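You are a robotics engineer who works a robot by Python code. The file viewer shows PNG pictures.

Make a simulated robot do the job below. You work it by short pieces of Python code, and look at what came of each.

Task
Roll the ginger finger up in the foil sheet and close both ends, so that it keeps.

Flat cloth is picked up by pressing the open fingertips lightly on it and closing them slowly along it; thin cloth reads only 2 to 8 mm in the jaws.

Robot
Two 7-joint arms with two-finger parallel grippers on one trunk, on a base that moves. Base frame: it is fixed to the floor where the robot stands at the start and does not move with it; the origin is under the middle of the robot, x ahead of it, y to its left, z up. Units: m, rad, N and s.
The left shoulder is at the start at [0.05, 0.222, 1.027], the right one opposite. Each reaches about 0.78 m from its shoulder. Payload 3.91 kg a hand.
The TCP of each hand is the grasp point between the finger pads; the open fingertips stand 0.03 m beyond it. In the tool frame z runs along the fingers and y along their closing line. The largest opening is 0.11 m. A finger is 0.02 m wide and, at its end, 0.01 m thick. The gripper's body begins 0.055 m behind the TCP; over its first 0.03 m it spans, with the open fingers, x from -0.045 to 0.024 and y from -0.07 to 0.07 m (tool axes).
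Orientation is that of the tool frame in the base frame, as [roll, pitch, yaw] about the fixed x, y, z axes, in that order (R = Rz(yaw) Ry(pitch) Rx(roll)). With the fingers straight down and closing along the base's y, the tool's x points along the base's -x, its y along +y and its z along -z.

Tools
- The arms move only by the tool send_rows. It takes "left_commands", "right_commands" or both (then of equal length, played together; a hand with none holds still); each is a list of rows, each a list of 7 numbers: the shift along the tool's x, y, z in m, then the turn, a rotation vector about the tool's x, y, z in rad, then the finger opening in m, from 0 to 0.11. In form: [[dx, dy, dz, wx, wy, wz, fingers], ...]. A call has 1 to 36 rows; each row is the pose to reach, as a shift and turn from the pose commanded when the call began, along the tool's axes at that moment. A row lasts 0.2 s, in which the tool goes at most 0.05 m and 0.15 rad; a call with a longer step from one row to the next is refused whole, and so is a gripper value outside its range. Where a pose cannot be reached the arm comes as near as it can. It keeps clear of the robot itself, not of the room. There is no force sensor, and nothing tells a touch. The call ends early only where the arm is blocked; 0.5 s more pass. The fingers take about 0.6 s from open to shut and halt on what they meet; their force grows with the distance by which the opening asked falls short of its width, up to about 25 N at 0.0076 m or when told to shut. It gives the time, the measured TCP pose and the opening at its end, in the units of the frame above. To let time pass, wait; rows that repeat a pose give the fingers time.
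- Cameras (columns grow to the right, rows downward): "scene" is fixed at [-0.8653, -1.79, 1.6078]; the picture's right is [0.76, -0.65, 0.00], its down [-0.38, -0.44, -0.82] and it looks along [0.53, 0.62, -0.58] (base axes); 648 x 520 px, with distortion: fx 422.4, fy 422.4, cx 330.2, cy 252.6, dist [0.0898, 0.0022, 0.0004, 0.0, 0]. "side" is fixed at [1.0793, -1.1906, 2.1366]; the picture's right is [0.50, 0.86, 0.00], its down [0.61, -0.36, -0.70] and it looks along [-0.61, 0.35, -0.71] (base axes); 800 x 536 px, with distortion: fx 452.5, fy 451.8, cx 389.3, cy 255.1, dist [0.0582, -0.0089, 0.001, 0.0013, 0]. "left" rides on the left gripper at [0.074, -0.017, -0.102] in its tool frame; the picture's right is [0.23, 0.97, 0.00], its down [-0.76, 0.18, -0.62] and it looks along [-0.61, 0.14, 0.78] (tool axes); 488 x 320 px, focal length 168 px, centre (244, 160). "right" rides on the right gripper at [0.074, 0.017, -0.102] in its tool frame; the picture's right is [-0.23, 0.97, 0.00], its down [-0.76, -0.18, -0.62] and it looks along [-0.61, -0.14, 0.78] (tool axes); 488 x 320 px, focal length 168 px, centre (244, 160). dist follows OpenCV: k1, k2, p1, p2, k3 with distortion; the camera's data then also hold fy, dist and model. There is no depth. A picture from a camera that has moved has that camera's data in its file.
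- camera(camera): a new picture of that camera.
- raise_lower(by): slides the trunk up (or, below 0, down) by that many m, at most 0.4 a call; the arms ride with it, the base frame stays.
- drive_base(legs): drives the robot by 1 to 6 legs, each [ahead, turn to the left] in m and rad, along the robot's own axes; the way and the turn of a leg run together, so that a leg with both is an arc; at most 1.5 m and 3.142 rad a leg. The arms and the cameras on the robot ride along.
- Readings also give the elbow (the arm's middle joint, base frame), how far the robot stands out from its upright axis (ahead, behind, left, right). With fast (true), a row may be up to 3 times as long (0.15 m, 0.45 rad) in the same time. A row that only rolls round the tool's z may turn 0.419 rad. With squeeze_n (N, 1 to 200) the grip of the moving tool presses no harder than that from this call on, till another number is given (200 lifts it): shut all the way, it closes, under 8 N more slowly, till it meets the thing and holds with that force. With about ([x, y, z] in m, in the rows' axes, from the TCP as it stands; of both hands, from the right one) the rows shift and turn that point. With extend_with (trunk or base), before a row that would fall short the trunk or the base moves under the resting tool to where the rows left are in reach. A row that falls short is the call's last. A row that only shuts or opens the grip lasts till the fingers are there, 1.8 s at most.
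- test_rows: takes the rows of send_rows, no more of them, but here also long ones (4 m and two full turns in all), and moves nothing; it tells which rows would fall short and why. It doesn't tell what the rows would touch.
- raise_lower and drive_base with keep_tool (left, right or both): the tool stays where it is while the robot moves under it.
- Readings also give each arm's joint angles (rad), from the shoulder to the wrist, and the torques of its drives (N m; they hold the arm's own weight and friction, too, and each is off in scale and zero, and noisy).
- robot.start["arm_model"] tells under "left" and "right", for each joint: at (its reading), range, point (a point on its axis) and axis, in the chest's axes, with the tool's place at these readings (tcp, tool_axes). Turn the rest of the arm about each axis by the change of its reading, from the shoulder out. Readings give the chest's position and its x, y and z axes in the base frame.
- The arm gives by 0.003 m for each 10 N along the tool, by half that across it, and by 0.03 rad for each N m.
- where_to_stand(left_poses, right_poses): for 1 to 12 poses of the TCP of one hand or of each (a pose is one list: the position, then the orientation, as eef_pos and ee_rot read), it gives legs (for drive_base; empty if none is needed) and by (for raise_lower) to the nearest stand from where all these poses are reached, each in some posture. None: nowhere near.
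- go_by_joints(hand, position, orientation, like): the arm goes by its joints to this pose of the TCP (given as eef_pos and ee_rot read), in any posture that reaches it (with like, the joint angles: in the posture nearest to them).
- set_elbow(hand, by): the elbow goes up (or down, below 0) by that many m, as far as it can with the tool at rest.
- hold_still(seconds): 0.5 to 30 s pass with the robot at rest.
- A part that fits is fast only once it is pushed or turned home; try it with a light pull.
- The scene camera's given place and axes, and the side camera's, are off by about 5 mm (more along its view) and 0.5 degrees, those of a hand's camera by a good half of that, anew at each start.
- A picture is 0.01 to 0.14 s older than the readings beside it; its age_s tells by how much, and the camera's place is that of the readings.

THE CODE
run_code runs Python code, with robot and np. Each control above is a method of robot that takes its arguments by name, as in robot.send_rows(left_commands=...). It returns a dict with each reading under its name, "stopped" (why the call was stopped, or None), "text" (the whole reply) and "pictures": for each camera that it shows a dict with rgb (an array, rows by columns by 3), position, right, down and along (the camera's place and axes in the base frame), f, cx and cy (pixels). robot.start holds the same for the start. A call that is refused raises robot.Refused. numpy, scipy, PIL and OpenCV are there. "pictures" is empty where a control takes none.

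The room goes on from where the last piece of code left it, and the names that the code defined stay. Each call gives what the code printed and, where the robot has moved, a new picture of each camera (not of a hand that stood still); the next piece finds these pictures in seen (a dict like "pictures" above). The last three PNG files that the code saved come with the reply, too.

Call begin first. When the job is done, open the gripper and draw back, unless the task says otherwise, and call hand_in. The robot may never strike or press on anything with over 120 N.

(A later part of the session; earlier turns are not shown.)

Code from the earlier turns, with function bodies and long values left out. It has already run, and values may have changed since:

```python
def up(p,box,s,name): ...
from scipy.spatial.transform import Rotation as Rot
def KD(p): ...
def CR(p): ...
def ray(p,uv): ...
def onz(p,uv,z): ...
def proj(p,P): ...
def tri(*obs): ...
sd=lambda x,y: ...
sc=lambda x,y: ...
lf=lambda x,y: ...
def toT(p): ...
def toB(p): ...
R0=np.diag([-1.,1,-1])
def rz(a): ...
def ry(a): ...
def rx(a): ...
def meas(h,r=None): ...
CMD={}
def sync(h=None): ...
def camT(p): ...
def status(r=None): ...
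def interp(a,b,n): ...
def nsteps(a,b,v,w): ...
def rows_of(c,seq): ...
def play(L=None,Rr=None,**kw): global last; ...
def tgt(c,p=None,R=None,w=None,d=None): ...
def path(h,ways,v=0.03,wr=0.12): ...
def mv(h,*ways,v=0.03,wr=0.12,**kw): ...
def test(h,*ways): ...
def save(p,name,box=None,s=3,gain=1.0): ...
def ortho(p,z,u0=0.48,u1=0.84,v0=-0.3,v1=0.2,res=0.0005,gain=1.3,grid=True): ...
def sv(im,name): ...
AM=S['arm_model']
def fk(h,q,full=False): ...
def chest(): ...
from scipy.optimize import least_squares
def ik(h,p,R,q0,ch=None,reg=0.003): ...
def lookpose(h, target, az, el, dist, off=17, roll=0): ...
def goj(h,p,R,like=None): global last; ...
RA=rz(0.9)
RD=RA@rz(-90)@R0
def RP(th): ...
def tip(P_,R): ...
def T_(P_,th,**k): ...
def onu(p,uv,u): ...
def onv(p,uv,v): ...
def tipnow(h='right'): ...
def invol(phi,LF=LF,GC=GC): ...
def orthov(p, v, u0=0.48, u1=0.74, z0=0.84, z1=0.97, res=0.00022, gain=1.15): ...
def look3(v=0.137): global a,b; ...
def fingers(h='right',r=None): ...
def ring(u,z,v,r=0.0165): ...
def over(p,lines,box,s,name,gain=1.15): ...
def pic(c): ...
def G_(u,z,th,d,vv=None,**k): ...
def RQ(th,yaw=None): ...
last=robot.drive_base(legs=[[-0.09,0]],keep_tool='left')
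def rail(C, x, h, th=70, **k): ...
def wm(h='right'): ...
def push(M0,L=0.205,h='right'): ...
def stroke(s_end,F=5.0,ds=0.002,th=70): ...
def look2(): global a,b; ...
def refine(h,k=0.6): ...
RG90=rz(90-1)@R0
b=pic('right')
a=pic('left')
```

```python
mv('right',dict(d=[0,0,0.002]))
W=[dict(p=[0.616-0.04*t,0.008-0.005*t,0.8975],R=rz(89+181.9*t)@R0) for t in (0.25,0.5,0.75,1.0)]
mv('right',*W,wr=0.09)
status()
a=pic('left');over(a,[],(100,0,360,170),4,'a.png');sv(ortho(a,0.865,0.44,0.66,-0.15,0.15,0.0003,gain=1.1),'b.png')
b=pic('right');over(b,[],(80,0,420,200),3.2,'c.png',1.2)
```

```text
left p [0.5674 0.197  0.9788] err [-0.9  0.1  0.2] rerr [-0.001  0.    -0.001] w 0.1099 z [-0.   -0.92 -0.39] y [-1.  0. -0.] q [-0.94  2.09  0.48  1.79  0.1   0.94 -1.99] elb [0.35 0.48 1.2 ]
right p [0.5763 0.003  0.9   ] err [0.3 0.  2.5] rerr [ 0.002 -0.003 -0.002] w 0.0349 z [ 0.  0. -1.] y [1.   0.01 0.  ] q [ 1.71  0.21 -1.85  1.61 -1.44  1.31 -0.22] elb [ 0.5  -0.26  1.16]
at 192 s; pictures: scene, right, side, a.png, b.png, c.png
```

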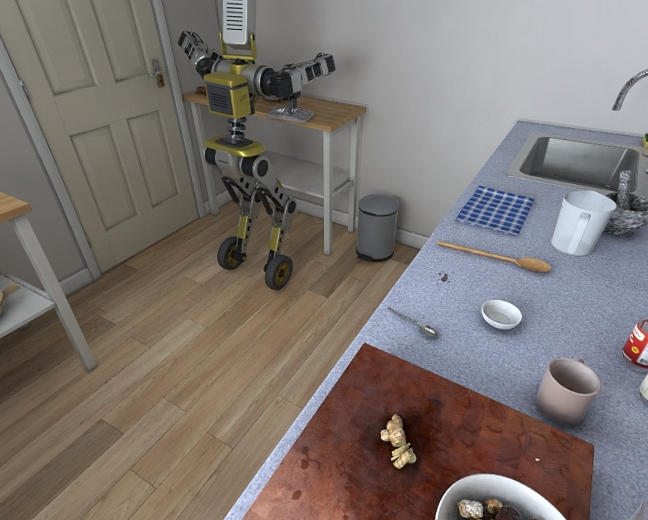

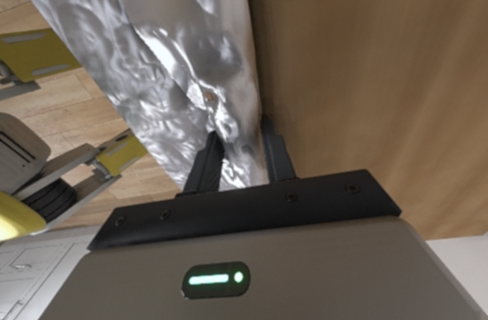

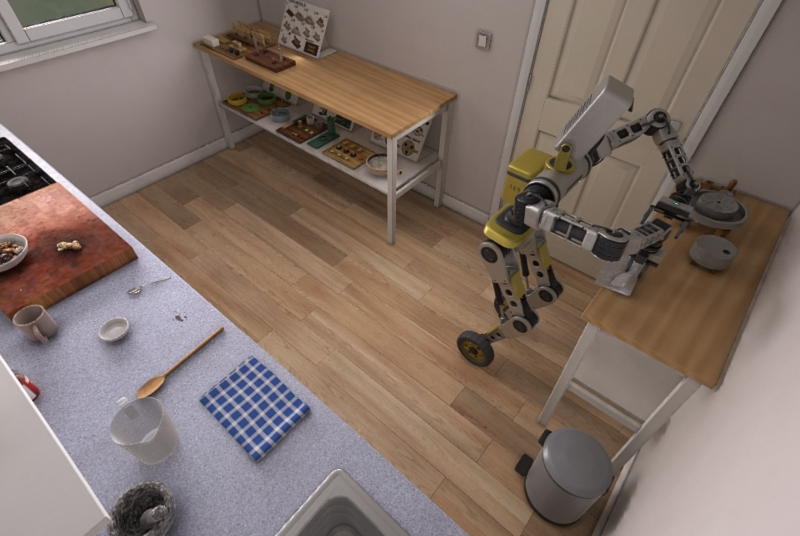

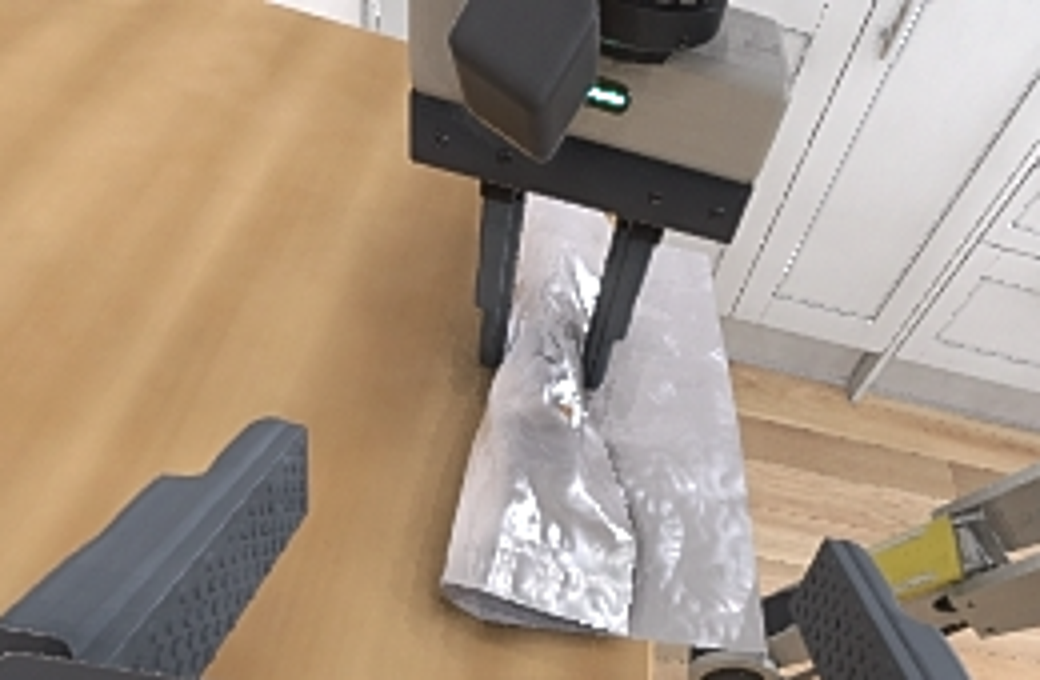

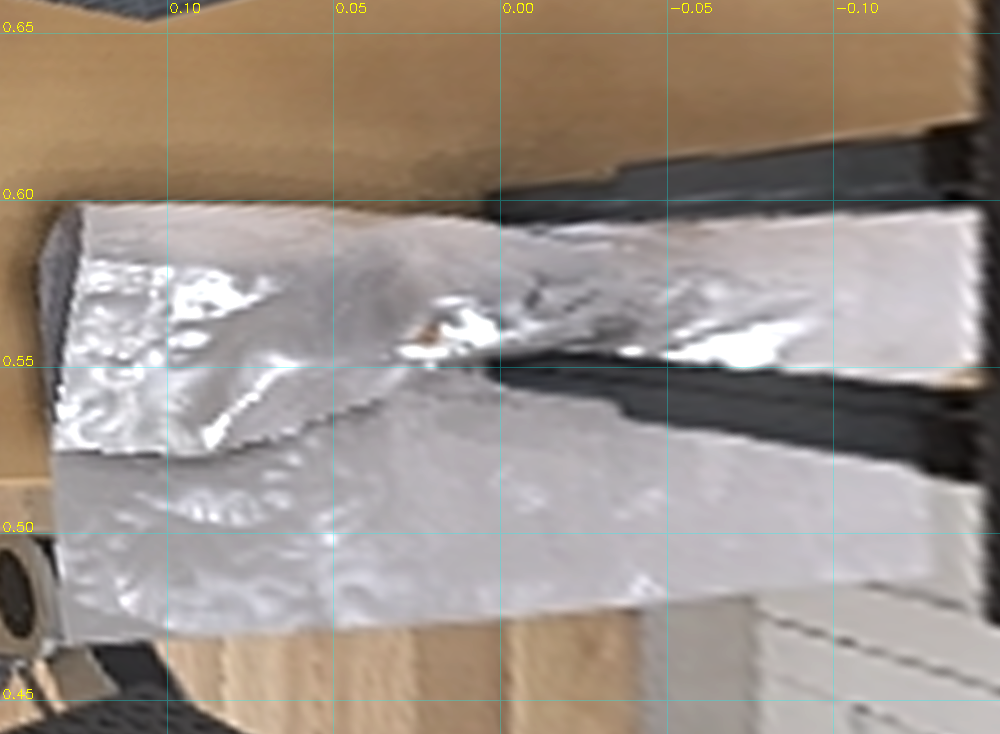

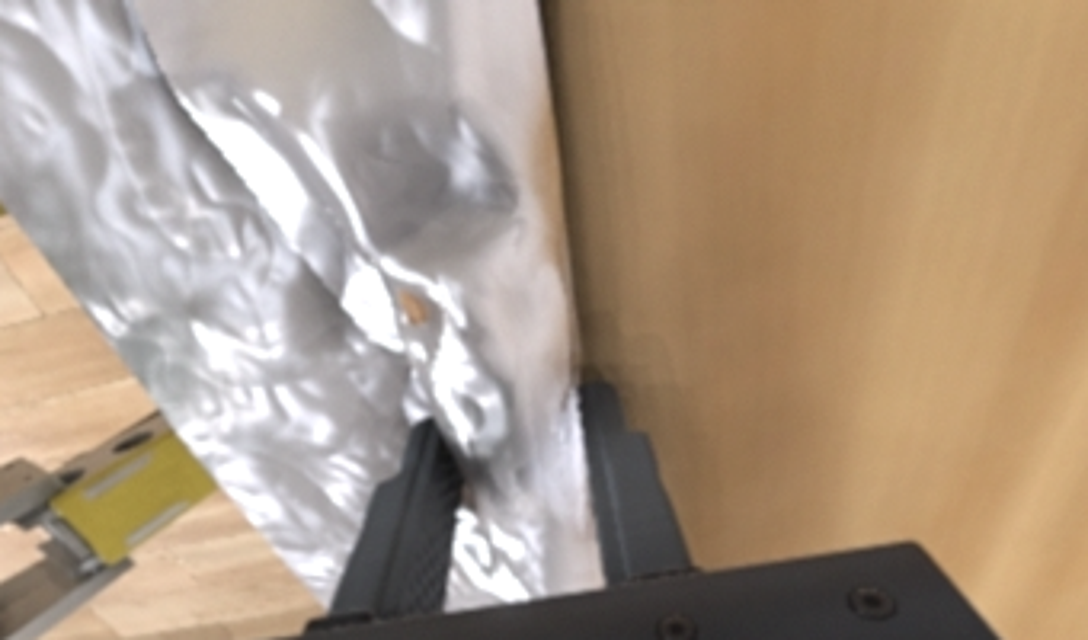

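```python
def RS2(s,th,tilt=6): return RA@ry(-th)@rx(-s*tilt)@rz(s*90)@R0
def E_(s,P_,th,tilt=6,**k):
    R=RS2(s,th,tilt);return dict(p=tip(P_,R),R=R,**k)
cp,cR=chest()
for base in (0.08,0.11):
  for h,s,q0 in (('left',1,last['left_joint angles']),('left',1,[1.7,0.2,2,2,2.3,1.6,-1]),('right',-1,last['right_joint angles'])):
    q=np.array(q0);print(h,base)
    for th,P_ in [(30,[0.5,s*0.17,0.95]),(72,[0.5045,s*0.17,0.862]),(72,[0.517,s*0.1,0.865]),(20,[0.53,s*0.1,0.87]),(-40,[0.54,s*0.1,0.872])]:
        e=E_(s,P_,th);q,e1,e2,el_=ik(h,e['p'],e['R'],q,ch=(np.array([base,0,cp[2]]),cR));print('  ',th,q.round(2),round(e1,3),round(e2,2),el_.round(2))
```

```text
left 0.08
   30 [-0.89  2.25  0.88  2.35 -1.92  1.01 -0.05] 0.0 0.0 [0.29 0.44 1.24]
   72 [-1.12  2.54  0.69  2.48 -2.83  1.42  0.67] 0.074 0.25 [0.36 0.38 1.22]
   72 [-1.12  2.54  0.76  2.47 -2.83  1.35  0.62] 0.088 0.22 [0.36 0.38 1.22]
   20 [-1.12  2.54  0.9   2.08 -1.82  0.87 -0.04] 0.018 0.02 [0.36 0.38 1.22]
   -40 [-1.12  2.54  0.82  1.59 -0.63  1.39 -0.89] 0.118 0.2 [0.36 0.38 1.22]
left 0.08
   30 [ 0.28 -0.37 -0.01  2.35  2.83  1.98 -1.79] 0.039 0.1 [0.23 0.11 0.86]
   72 [-0.39  0.27 -0.27  2.37  2.83  0.73 -1.08] 0.0 0.0 [0.04 0.3  0.85]
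   72 [-0.3   0.05 -0.45  2.28  2.62  0.79 -1.13] 0.0 0.0 [0.06 0.23 0.84]
   20 [ 0.33 -0.37 -0.12  2.02  2.83  1.98 -1.57] 0.014 0.04 [0.24 0.11 0.87]
   -40 [ 1.69 -0.37  2.54  0.68  0.8   1.85 -1.58] 0.001 0.0 [0.41 0.12 1.14]
right 0.08
   30 [ 1.87  1.02 -1.83  2.35 -1.96  1.23 -0.2 ] 0.0 0.0 [ 0.3  -0.47  1.17]
   72 [-0.45 -0.35  0.04  2.37 -2.83  0.73 -2.16] 0.0 0.0 [ 0.03 -0.12  0.86]
   72 [-0.48 -0.37 -0.08  2.27 -2.83  0.59 -2.21] 0.022 0.09 [ 0.02 -0.11  0.87]
   20 [ 0.6   0.28 -0.58  2.03 -2.63  1.98 -0.81] 0.0 0.0 [ 0.31 -0.3   0.9 ]
   -40 [ 1.43  0.14 -1.6   0.66 -1.17  1.98 -0.97] 0.0 0.0 [ 0.42 -0.25  1.08]
left 0.11
   30 [-0.89  2.2   0.91  2.47 -1.95  1.07  0.01] 0.0 0.0 [0.31 0.45 1.23]
   72 [-1.12  2.54  0.67  2.48 -2.83  1.41  0.68] 0.081 0.26 [0.39 0.38 1.22]
   72 [-1.12  2.54  0.76  2.48 -2.83  1.36  0.63] 0.092 0.23 [0.39 0.38 1.22]
   20 [-1.12  2.54  0.9   2.17 -1.89  0.91  0.08] 0.011 0.01 [0.39 0.38 1.22]
   -40 [-1.12  2.54  0.82  1.64 -0.63  1.37 -0.86] 0.102 0.17 [0.39 0.38 1.22]
left 0.11
   30 [ 0.15 -0.37 -0.07  2.48  2.82  1.98 -1.79] 0.044 0.11 [0.22 0.11 0.85]
   72 [-0.53  0.2  -0.23  2.44  2.83  0.66 -1.17] 0.0 0.0 [0.03 0.28 0.86]
   72 [-0.46 -0.02 -0.43  2.35  2.61  0.7  -1.23] 0.0 0.0 [0.05 0.21 0.85]
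   20 [ 0.21 -0.37 -0.18  2.14  2.82  1.98 -1.57] 0.019 0.05 [0.24 0.11 0.86]
   -40 [ 1.7  -0.37  2.54  0.73  0.8   1.85 -1.61] 0.024 0.03 [0.44 0.12 1.14]
right 0.11
   30 [ 1.87  1.06 -1.82  2.46 -1.98  1.27 -0.13] 0.0 0.0 [ 0.32 -0.47  1.17]
   72 [-0.58 -0.28 -0.    2.44 -2.83  0.66 -2.1 ] 0.0 0.0 [ 0.02 -0.14  0.88]
   72 [-0.61 -0.37 -0.14  2.34 -2.83  0.54 -2.24] 0.019 0.07 [ 0.02 -0.11  0.89]
   20 [ 0.61  0.37 -0.66  2.14 -2.55  1.98 -0.67] 0.0 0.0 [ 0.33 -0.32  0.9 ]
   -40 [ 1.34  0.27 -1.43  0.96 -1.26  1.98 -0.78] 0.0 0.0 [ 0.44 -0.28  1.06]
at 192 s; pictures: none, as the robot has not moved
```

```python
def pathopt(h,poses,q0,ch):
    cp,cR=ch;rg=np.array(AM[h]['range']);n=len(poses)
    PL=[(cR.T@(e['p']-cp),cR.T@e['R']) for e in poses]
    def f(x):
        Q=x.reshape(n,7);o=[]
        for q,(pl,Rl) in zip(Q,PL):
            a,b=fk(h,q);o+=[(a-pl)*30,Rot.from_matrix(b@Rl.T).as_rotvec()*10,np.maximum(0,rg[:,0]+.15-q)*1,np.maximum(0,q-rg[:,1]+.15)*1]
        o.append(0.05*np.diff(Q,axis=0).ravel())
        return np.concatenate(o)
    s=least_squares(f,np.tile(q0,n),max_nfev=30);Q=s.x.reshape(n,7)
    return Q,np.min(np.minimum(Q-rg[:,0],rg[:,1]-Q),axis=1)
import time;t0=time.time()
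for base,dz,tl,th0 in [(0.08,0,6,62),(0.08,-0.06,6,62),(0.08,0,-0,55),(0.05,-0.06,6,68)]:
    s=-1;poses=[E_(s,P_,th,tl) for th,P_ in [(th0,[0.5045,s*0.16,0.862]),(th0,[0.517,s*0.1,0.865]),(20,[0.53,s*0.1,0.87]),(-35,[0.53,s*0.1,0.872])]]
    Q,m=pathopt('right',poses,np.array([1.7,0.3,-1.9,2,-2.2,1.5,0.3]),(np.array([base,0,cp[2]+dz]),cR));print(base,dz,tl,th0,m.round(2));print(Q.round(2))
print(time.time()-t0)
```

```text
0.08 0 6 62 [-0.41 -0.15  0.49  0.15]
[[ 1.74  0.67 -2.54  2.42 -3.27  1.42  0.7 ]
 [ 1.85  0.27 -2.56  2.33 -3.01  1.49  0.97]
 [ 1.65  0.67 -1.84  2.03 -1.95  1.18 -0.16]
 [ 1.45  0.27 -1.61  0.93 -1.16  1.86 -0.85]]
0.08 -0.06 6 62 [-0.24 -0.02  0.47  0.14]
[[ 1.9   0.8  -2.44  2.54 -3.1   1.37  0.56]
 [ 2.01  0.37 -2.45  2.44 -2.88  1.43  0.85]
 [ 1.68  0.7  -1.66  2.04 -1.82  1.33 -0.23]
 [ 1.64  0.28 -1.78  0.98 -0.94  1.86 -0.83]]
0.08 0 0 55 [-0.11  0.1   0.51  0.15]
[[ 1.81  0.6  -2.48  2.41 -2.97  1.42  0.69]
 [ 1.86  0.29 -2.43  2.31 -2.76  1.43  0.84]
 [ 1.71  0.58 -1.89  2.   -1.93  1.25 -0.09]
 [ 1.52  0.2  -1.76  0.89 -1.1   1.86 -0.88]]
0.05 -0.06 6 68 [-0.36 -0.12  0.6   0.14]
[[ 1.89  0.73 -2.49  2.44 -3.22  1.38  0.63]
 [ 1.99  0.32 -2.52  2.35 -2.98  1.45  0.91]
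 [ 1.9   0.62 -1.93  1.92 -1.69  1.12 -0.28]
 [ 1.72  0.11 -2.1   0.68 -0.7   1.87 -1.05]]
5.459430932998657
at 192 s; pictures: none, as the robot has not moved
```

```python
def RS2(s,th,tilt=0): return RA@ry(-th)@rx(-s*tilt)@rz(-s*90)@R0
def E_(s,P_,th,tilt=0,**k):
    R=RS2(s,th,tilt);return dict(p=tip(P_,R),R=R,**k)
QS={}
for base,dz,th0 in [(0.08,0,68),(0.10,0,68),(0.10,-0.04,68)]:
  for h,s,q0 in (('right',-1,[1.7,0.4,-1.9,2,0.9,-1.5,0.3]),('left',1,[1.7,0.4,1.9,2,-0.9,-1.5,-0.3])):
    poses=[E_(s,P_,th) for th,P_ in [(30,[0.5,s*0.18,0.98]),(th0,[0.5045,s*0.16,0.862]),(th0,[0.517,s*0.09,0.865]),(20,[0.53,s*0.09,0.87]),(-35,[0.53,s*0.09,0.872])]]
    Q,m=pathopt(h,poses,np.array(q0),(np.array([base,0,cp[2]+dz]),cR));print(h,base,dz,th0,m.round(2));print(Q.round(2));QS[h,base,dz]=Q
```

```text
right 0.08 0 68 [0.18 0.14 0.25 0.45 0.14]
[[ 1.43  0.95 -1.23  2.33  1.16 -1.66 -0.29]
 [ 1.    0.9  -1.83  2.38 -0.39 -1.51  0.18]
 [ 1.05  0.6  -1.82  2.26 -0.28 -1.68  0.17]
 [ 1.32  0.58 -1.46  1.98  1.03 -1.56 -0.21]
 [ 1.51  0.17 -1.75  0.87  2.03 -1.87 -0.87]]
left 0.08 0 68 [-0.57 -0.59 -0.84 -0.78 -0.12]
[[ 2.88 -0.35  3.14  2.36 -1.38 -0.25  3.21]
 [ 1.97 -0.58  3.16  2.37  0.42 -1.5   1.97]
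 [ 2.09 -0.6   3.4   2.25  0.6  -1.37  1.77]
 [ 2.47 -0.39  3.34  1.98  0.31  0.09  1.71]
 [ 1.78 -0.52  2.51  0.87  0.79  1.73  1.51]]
right 0.1 0 68 [0.11 0.09 0.21 0.41 0.14]
[[ 1.47  0.98 -1.26  2.41  1.18 -1.66 -0.23]
 [ 1.02  0.89 -1.91  2.42 -0.43 -1.58  0.21]
 [ 1.05  0.59 -1.87  2.31 -0.31 -1.75  0.19]
 [ 1.3   0.6  -1.44  2.06  1.01 -1.6  -0.17]
 [ 1.47  0.25 -1.66  1.03  1.98 -1.86 -0.76]]
left 0.1 0 68 [-0.62 -0.63 -1.71 -2.19 -1.7 ]
[[ 2.93 -0.3   3.18  2.42 -1.28 -0.2   3.1 ]
 [ 1.94 -0.55  3.19  2.42  0.44 -1.59  1.95]
 [ 1.8  -0.25  0.45  4.22 -2.68 -1.56  1.32]
 [ 0.59 -0.05  2.65  4.44  0.07 -4.19  2.12]
 [ 0.88 -0.2  -0.15  1.1  -2.87 -3.7   2.03]]
right 0.1 -0.04 68 [ 0.15 -0.01  0.11  0.4   0.14]
[[ 1.58  0.96 -1.21  2.37  1.32 -1.72 -0.25]
 [ 1.14  0.91 -1.9   2.53 -0.31 -1.64  0.18]
 [ 1.19  0.58 -1.87  2.4  -0.17 -1.82  0.2 ]
 [ 1.44  0.6  -1.46  2.07  1.15 -1.61 -0.14]
 [ 1.6   0.25 -1.75  1.06  2.12 -1.86 -0.75]]
left 0.1 -0.04 68 [-0.57 -0.7  -1.62 -0.85 -2.78]
[[ 3.02 -0.74  2.93  2.38 -1.65 -0.72  3.57]
 [ 2.13 -0.51  3.27  2.52  0.4  -1.54  1.92]
 [ 1.98 -0.26  0.5   4.14 -2.6  -1.49  1.33]
 [ 2.69 -0.8   3.13  2.11 -1.62 -0.54  3.86]
 [ 1.58  0.23  1.43  5.3  -1.07 -1.87 -0.76]]
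at 192 s; pictures: none, as the robot has not moved
```

```python
import itertools
qr=QS['right',0.08,0][2];My=np.diag([1,-1,1.])
pr,Rr_,ptr,_=fk('right',qr,True);res=[]
for sg in itertools.product([1,-1],repeat=7):
    p,R,pt,_=fk('left',qr*sg,True)
    res.append((np.abs(pt-ptr@My).max()+np.abs(p-My@pr).max()+0.1*np.abs(R[:,0]-My@Rr_[:,0]).max(),sg))
print(sorted(res)[:3])
```

```text
[(np.float64(0.00027624310393285534), (1, 1, 1, 1, 1, 1, 1)), (np.float64(0.0309893782736515), (1, 1, 1, 1, 1, 1, -1)), (np.float64(0.11438504555261965), (1, 1, 1, 1, -1, 1, 1))]
at 192 s; pictures: none, as the robot has not moved
```

```python
refine('right',0.8)
mv('right',dict(p=[0.546,0.003,0.897],v=0.006))
status()
a=pic('left');sv(ortho(a,0.862,0.42,0.62,-0.15,0.15,0.0003,gain=1.1),'b.png')
mv('left',dict(d=[0,0.02,0.12]),dict(p=[0.52,0.26,1.17]))
last=robot.drive_base(legs=[[-0.075,0]],keep_tool='right'); sync('left'); print(last['robot x, y, heading'],last['stopped'],chest()[0])
e=E_(1,[0.46,0.24,1.1],30)
q,e1,e2,el_=ik('left',e['p'],e['R'],np.array([1.43,0.95,-1.23,2.33,1.16,-1.66,-0.29]));print(q,e1,e2,el_)
status()
```

```text
left p [0.5673 0.197  0.979 ] err [-1.   0.   0.4] rerr [-0.001  0.    -0.001] w 0.1099 z [-0.   -0.92 -0.39] y [-1.  0. -0.] q [-0.94  2.09  0.48  1.79  0.1   0.94 -1.99] elb [0.35 0.48 1.2 ]
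right p [0.5473 0.004  0.8982] err [1.3 1.  1.2] rerr [ 0.    -0.002 -0.002] w 0.035 z [ 0.  0. -1.] y [1.   0.01 0.  ] q [ 1.72  0.23 -1.86  1.74 -1.47  1.3  -0.11] elb [ 0.5  -0.27  1.16]
[0.0827, 0.0235, 0.309] None [ 8.14426418e-02 -8.63765941e-04  1.12810000e+00]
[ 1.68205874  1.12234235 -0.97955845  2.31366796  1.58278658 -1.85558032
 -0.41495188] 2.805293127463277e-06 3.855502418409282e-06 [0.27435541 0.48189978 1.15536116]
left p [0.4428 0.2604 1.1691] err [0. 0. 0.] rerr [0. 0. 0.] w 0.1099 z [-0.   -0.92 -0.39] y [-1.    0.01 -0.  ] q [-0.12  1.91  0.24  1.8  -0.08  1.31 -1.42] elb [0.16 0.5  1.23]
right p [0.5466 0.0033 0.8973] err [0.6 0.3 0.3] rerr [ 0.    -0.001 -0.002] w 0.0349 z [ 0.  0. -1.] y [1.   0.01 0.  ] q [ 1.67  0.16 -1.84  1.4  -1.43  1.33 -0.38] elb [ 0.43 -0.25  1.15]
at 198 s; pictures: scene, right, left, side, b.png
```

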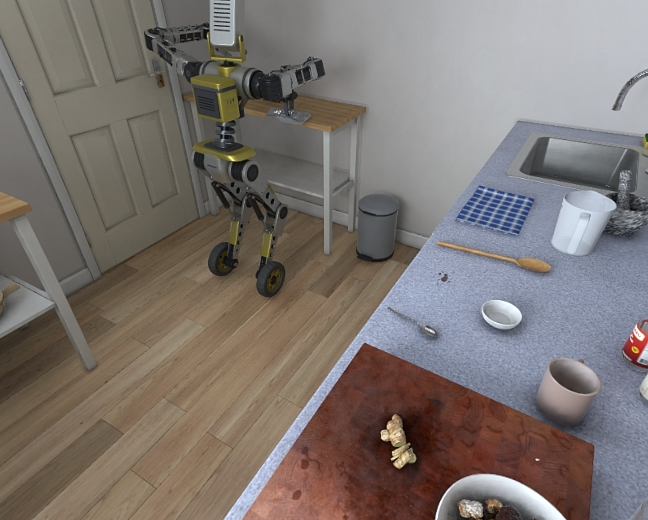

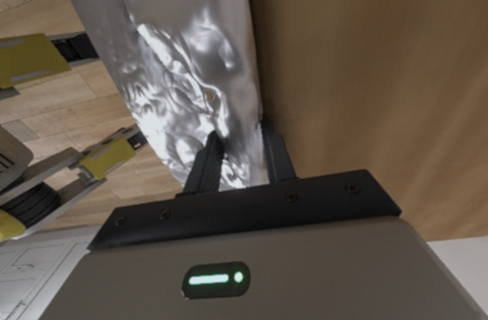

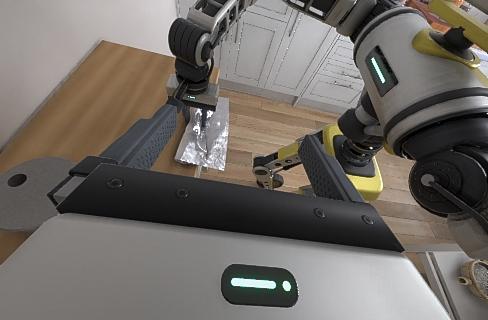

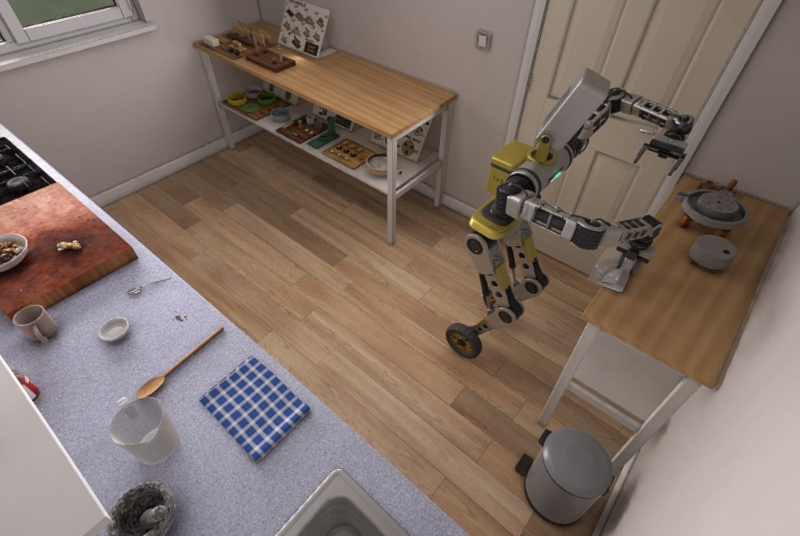

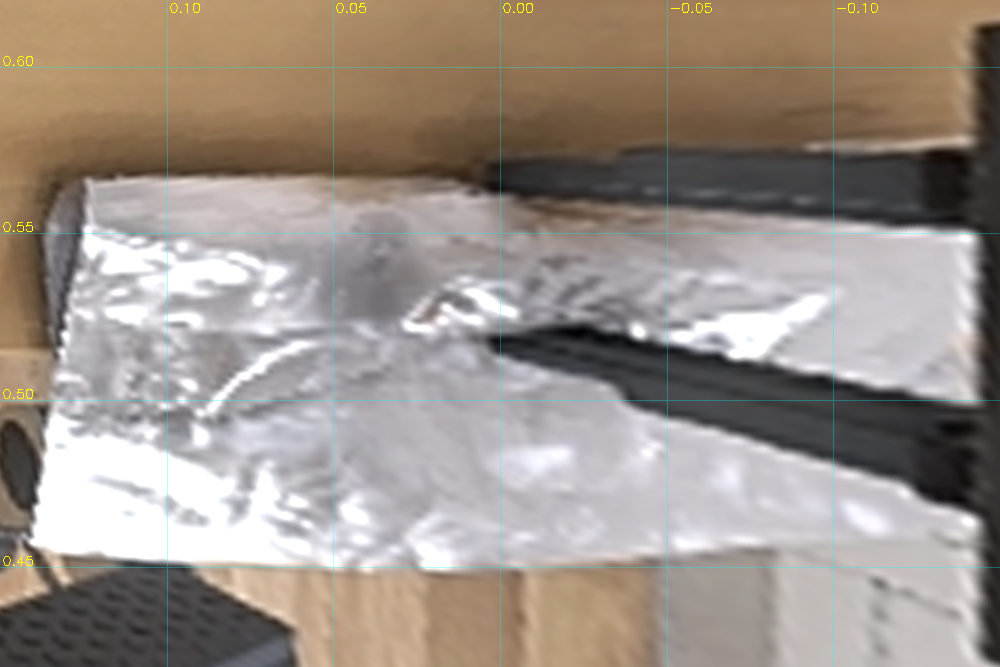

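```python
goj('left',e['p'],e['R'],like=q)
status()
test('left',E_(1,[0.47,0.2,0.97],50),E_(1,[0.485,0.185,0.862],68),E_(1,[0.517,0.1,0.865],68))
```

```text
left p [0.4454 0.2387 1.127 ] err [ 0.4 -1.1  1. ] rerr [ 0.002 -0.006  0.002] w 0.1099 z [ 0.51  0.01 -0.86] y [0.86 0.01 0.51] q [ 1.75  1.13 -1.04  2.32  1.6  -1.83 -0.4 ] elb [0.27 0.48 1.16]
right p [0.547  0.0032 0.8972] err [1.  0.2 0.2] rerr [ 0.    -0.001 -0.002] w 0.0355 z [ 0.  0. -1.] y [1.   0.01 0.  ] q [ 1.68  0.16 -1.85  1.4  -1.42  1.33 -0.38] elb [ 0.43 -0.25  1.15]
left hand would fall short: row 1, 2, 3 (row 1: joint 4 at its end (1 is at the shoulder); short by 0.088 m and 0.227 rad; another posture of the arm reaches the last pose; with extend_with the robot looks for a place from which the rows are in reach)
at 203 s; pictures: scene, left, side
```

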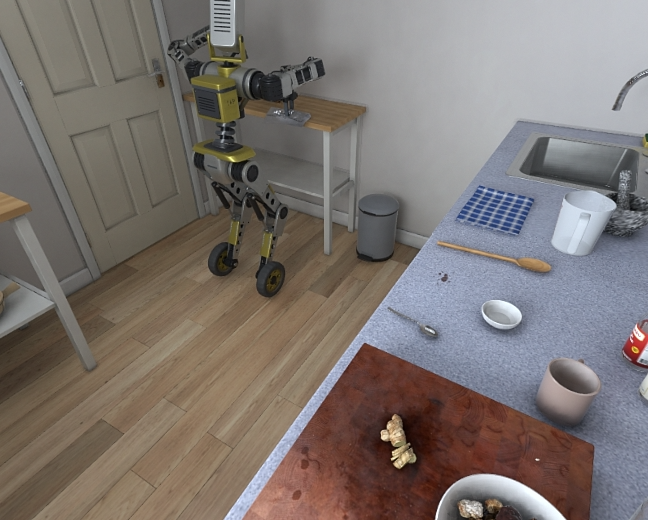

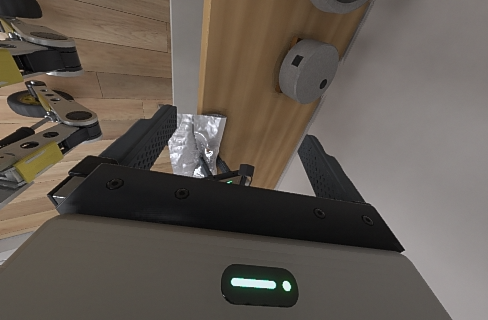

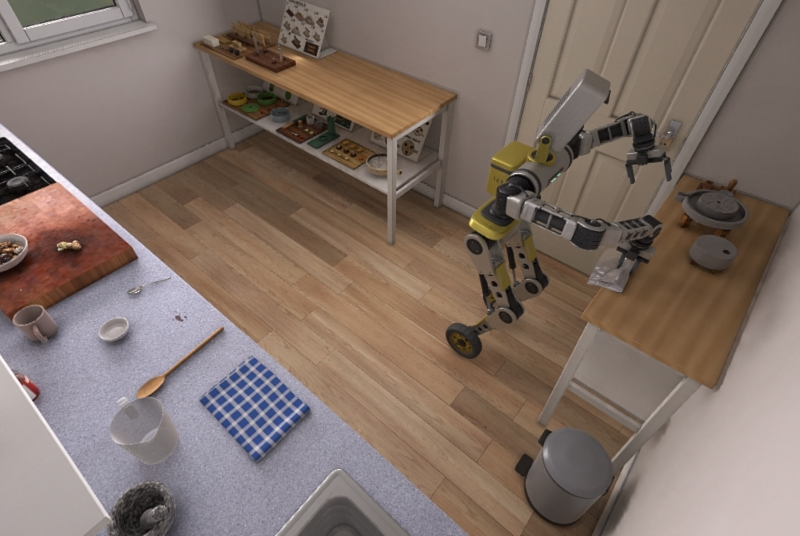

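```python
W=[E_(1,[0.50,0.2,1.0],18,w=0.09),E_(1,[0.495,0.18,0.89],22),E_(1,[0.495,0.17,0.862],45),E_(1,[0.495,0.165,0.855],66)]
test('left',*W,E_(1,[0.517,0.1,0.865],66))
t=robot.test_rows(left_commands=rows_of(CMD['left'],[tgt(CMD['left'],**k) for k in W]))
if 'every row' in t['text']:
    mv('left',*W,v=0.025,wr=0.09)
    status()
    a=pic('left');over(a,[],(100,40,380,200),4,'a.png');sv(orthov(a,0.135,0.42,0.62,0.80,0.92,0.0002),'b.png')
```

```text
every row is in reach
left p [0.4675 0.1646 0.8673] err [-0.1  0.1  0.1] rerr [-0.001 -0.002 -0.002] w 0.09 z [ 0.91  0.01 -0.41] y [0.41 0.01 0.91] q [ 0.93  0.91 -1.8   2.4  -0.39 -1.55  0.17] elb [0.29 0.45 1.  ]
right p [0.547  0.0035 0.897 ] err [1.  0.5 0. ] rerr [ 0.    -0.001 -0.002] w 0.0355 z [ 0.  0. -1.] y [1.   0.01 0.  ] q [ 1.67  0.16 -1.85  1.4  -1.42  1.33 -0.38] elb [ 0.43 -0.25  1.15]
at 207 s; pictures: scene, left, side, a.png, b.png
```

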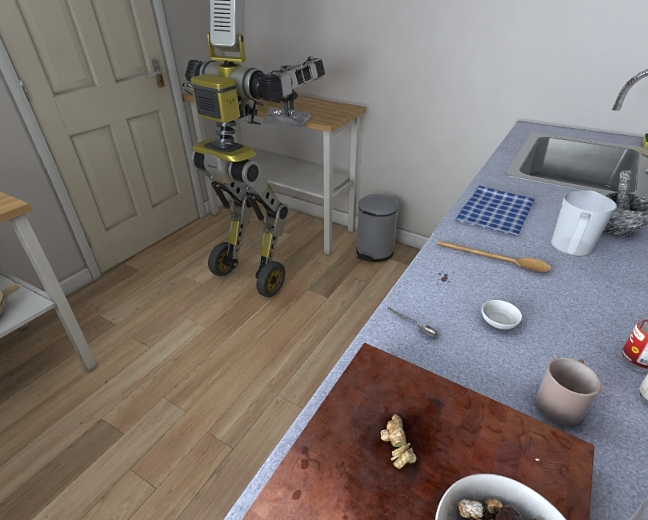

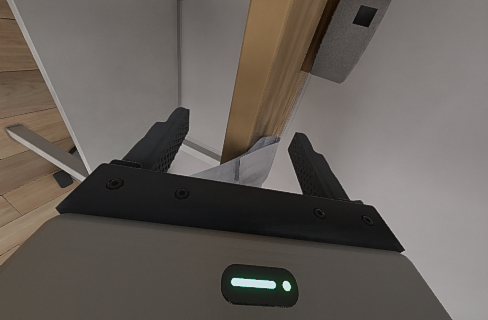

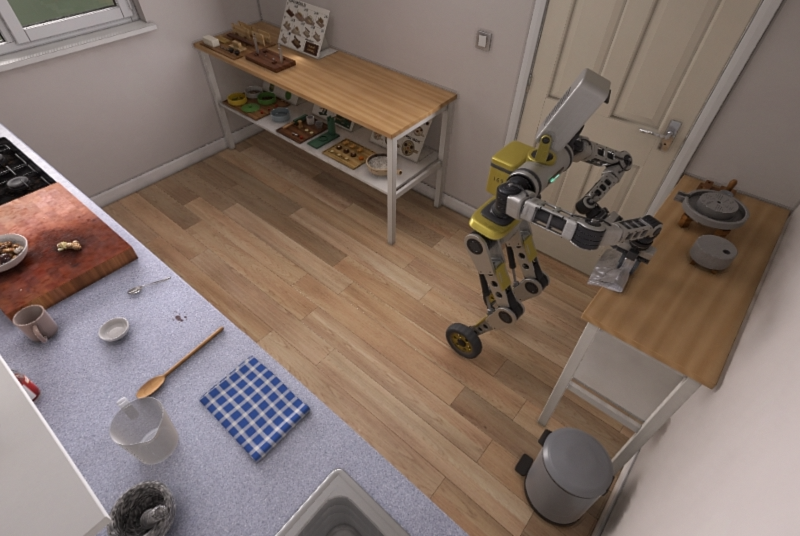

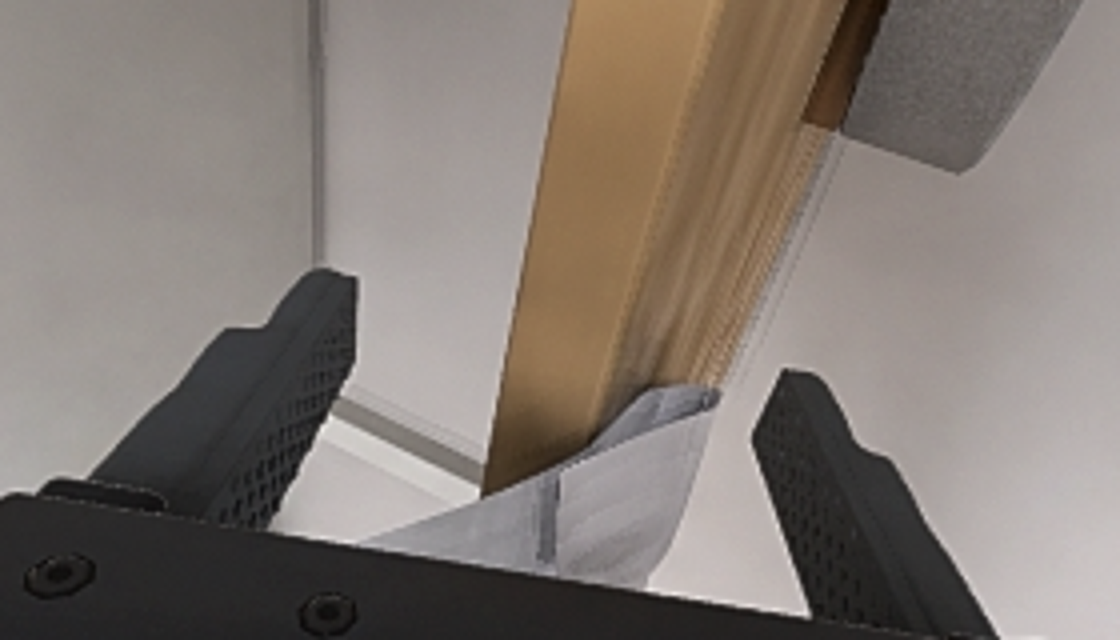

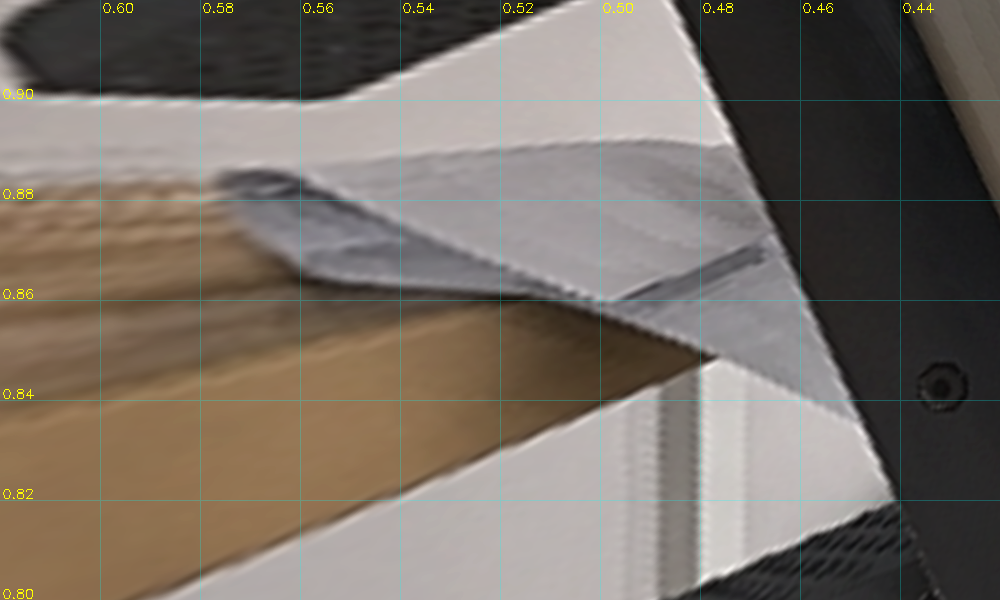

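```python
def U_(s,up,w,th,**k):
    # pose by the upper finger's inner tip corner
    R=RS2(s,th);n=RA@np.array([np.cos(np.radians(th)),0,np.sin(np.radians(th))])
    return dict(p=np.array(up)-n*w/2-0.03*R[:,2],R=R,w=w,**k)
mv('left',U_(1,[0.514,0.165,0.892],0.11,66,n=3))
mv('left',U_(1,[0.515,0.092,0.892],0.11,66),v=0.01)
status()
a=pic('left');over(a,[],(100,40,380,200),4,'a.png')
mv('left',U_(1,[0.515,0.092,0.875],0.07,66,n=6),U_(1,[0.515,0.092,0.869],0.03,66,n=8),dict(n=2),squeeze_n=8)
status()
a=pic('left');over(a,[],(100,40,380,200),4,'b.png')
b=pic('right');over(b,[],(80,0,420,200),3.2,'c.png',1.1)
```

```text
left p [0.4653 0.0924 0.8534] err [ 0.1  1.2 -0.6] rerr [ 0.    -0.001 -0.004] w 0.1102 z [ 0.91  0.01 -0.41] y [0.41 0.   0.91] q [ 0.88  0.6  -1.77  2.26 -0.39 -1.72  0.13] elb [0.33 0.38 0.96]
right p [0.5471 0.0034 0.8969] err [ 1.1  0.4 -0.1] rerr [ 0.    -0.001 -0.002] w 0.0355 z [ 0.  0. -1.] y [1.   0.01 0.  ] q [ 1.67  0.16 -1.85  1.4  -1.43  1.33 -0.38] elb [ 0.43 -0.25  1.15]
left p [0.482  0.0922 0.8681] err [0.5 0.7 0.6] rerr [-0.     0.    -0.004] w 0.0559 z [ 0.91  0.01 -0.41] y [0.41 0.   0.91] q [ 0.91  0.61 -1.72  2.26 -0.32 -1.7   0.1 ] elb [0.33 0.37 0.97]
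right p [0.5471 0.0034 0.8969] err [ 1.1  0.4 -0.1] rerr [ 0.    -0.001 -0.002] w 0.0355 z [ 0.  0. -1.] y [1.   0.01 0.  ] q [ 1.67  0.16 -1.85  1.4  -1.43  1.33 -0.38] elb [ 0.43 -0.25  1.15]
at 214 s; pictures: scene, left, side, a.png, b.png, c.png
```

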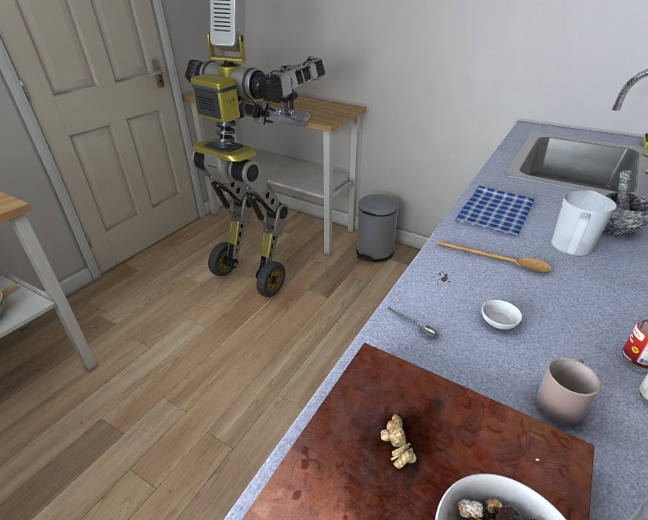

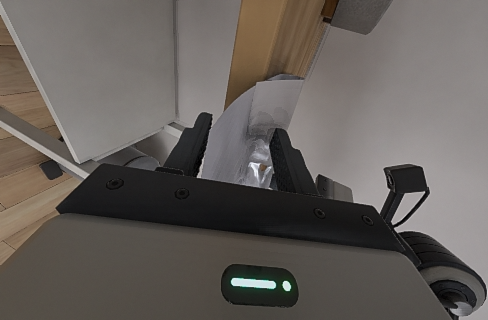

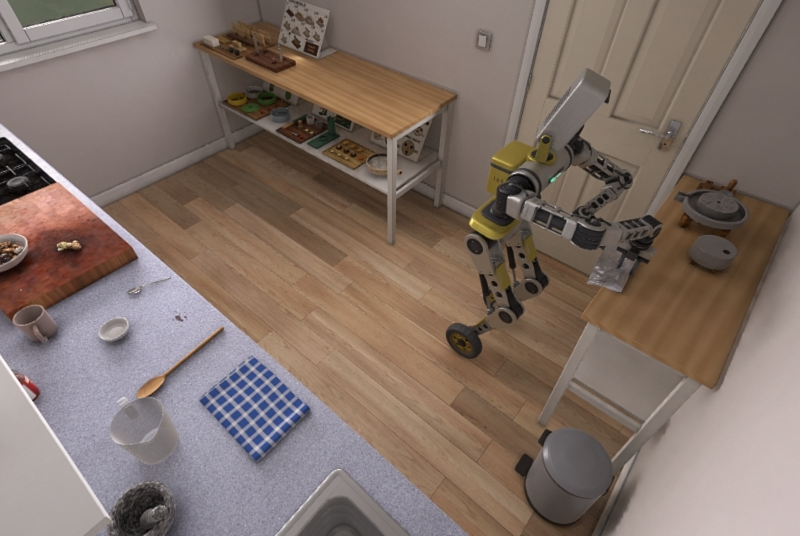

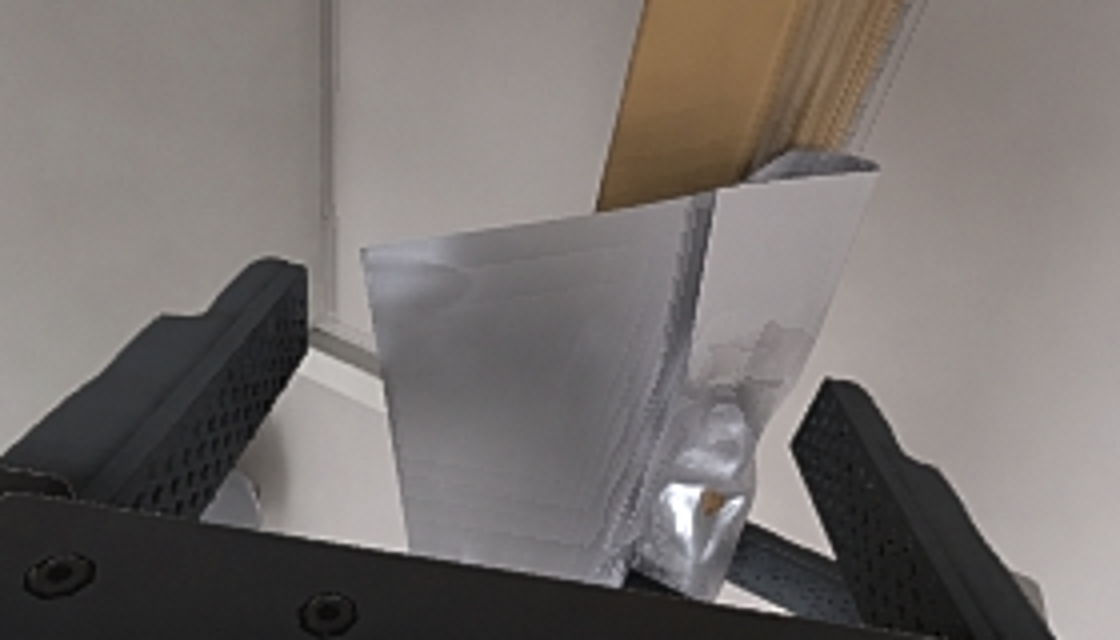

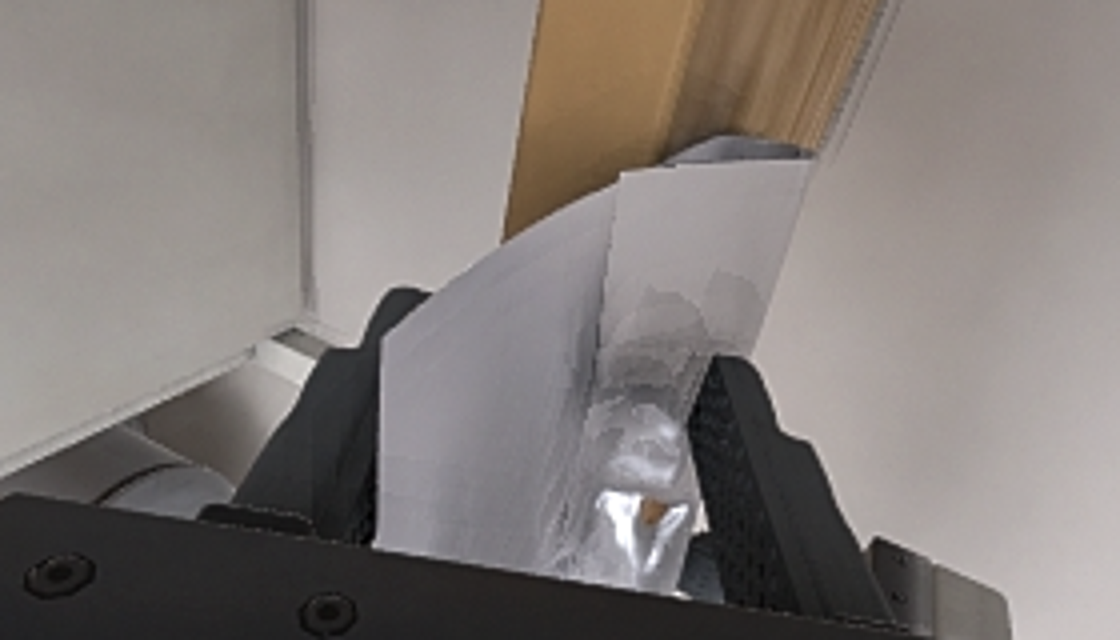

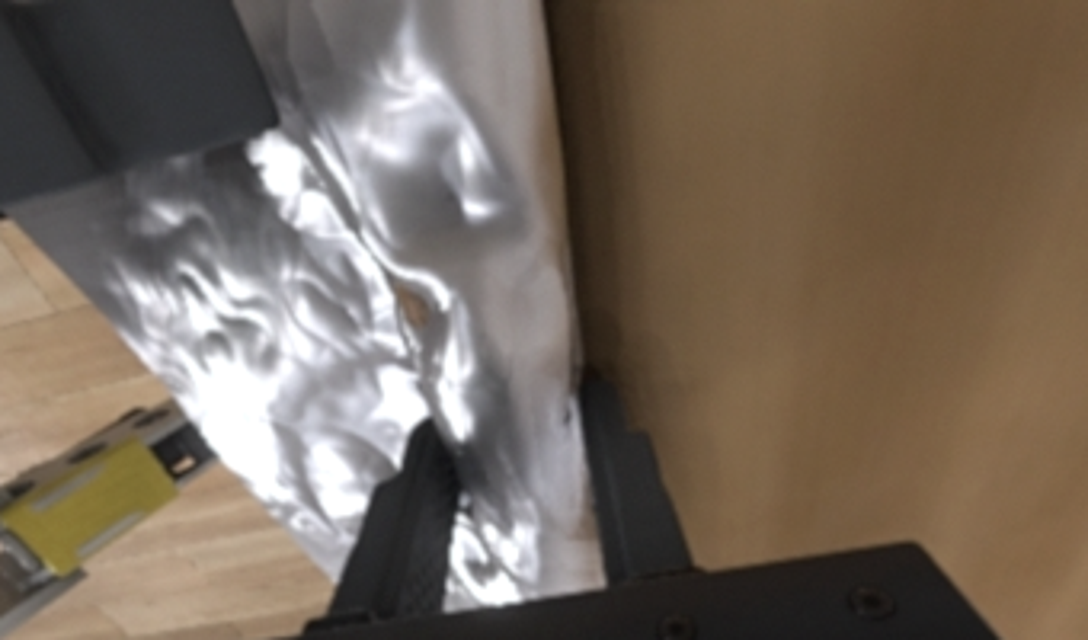

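```python
a=pic('left');over(a,[],(100,40,380,200),4,'c.png')
mv('left',U_(1,[0.515,0.092,0.885],0.10,66,n=5),dict(n=3))
status()
a=pic('left');over(a,[],(100,40,380,200),4,'a.png');sv(orthov(a,0.135,0.42,0.62,0.80,0.92,0.0002),'b.png')
```

```text
left p [0.4682 0.0919 0.8511] err [ 0.9  0.7 -0.4] rerr [-0.     0.    -0.004] w 0.1006 z [ 0.91  0.01 -0.41] y [0.41 0.   0.91] q [ 0.87  0.6  -1.76  2.25 -0.39 -1.71  0.12] elb [0.33 0.37 0.96]
right p [0.5471 0.0034 0.8969] err [ 1.1  0.4 -0.1] rerr [ 0.    -0.001 -0.002] w 0.0355 z [ 0.  0. -1.] y [1.   0.01 0.  ] q [ 1.67  0.16 -1.85  1.4  -1.43  1.33 -0.38] elb [ 0.43 -0.25  1.15]
at 217 s; pictures: scene, left, side, c.png, a.png, b.png
```

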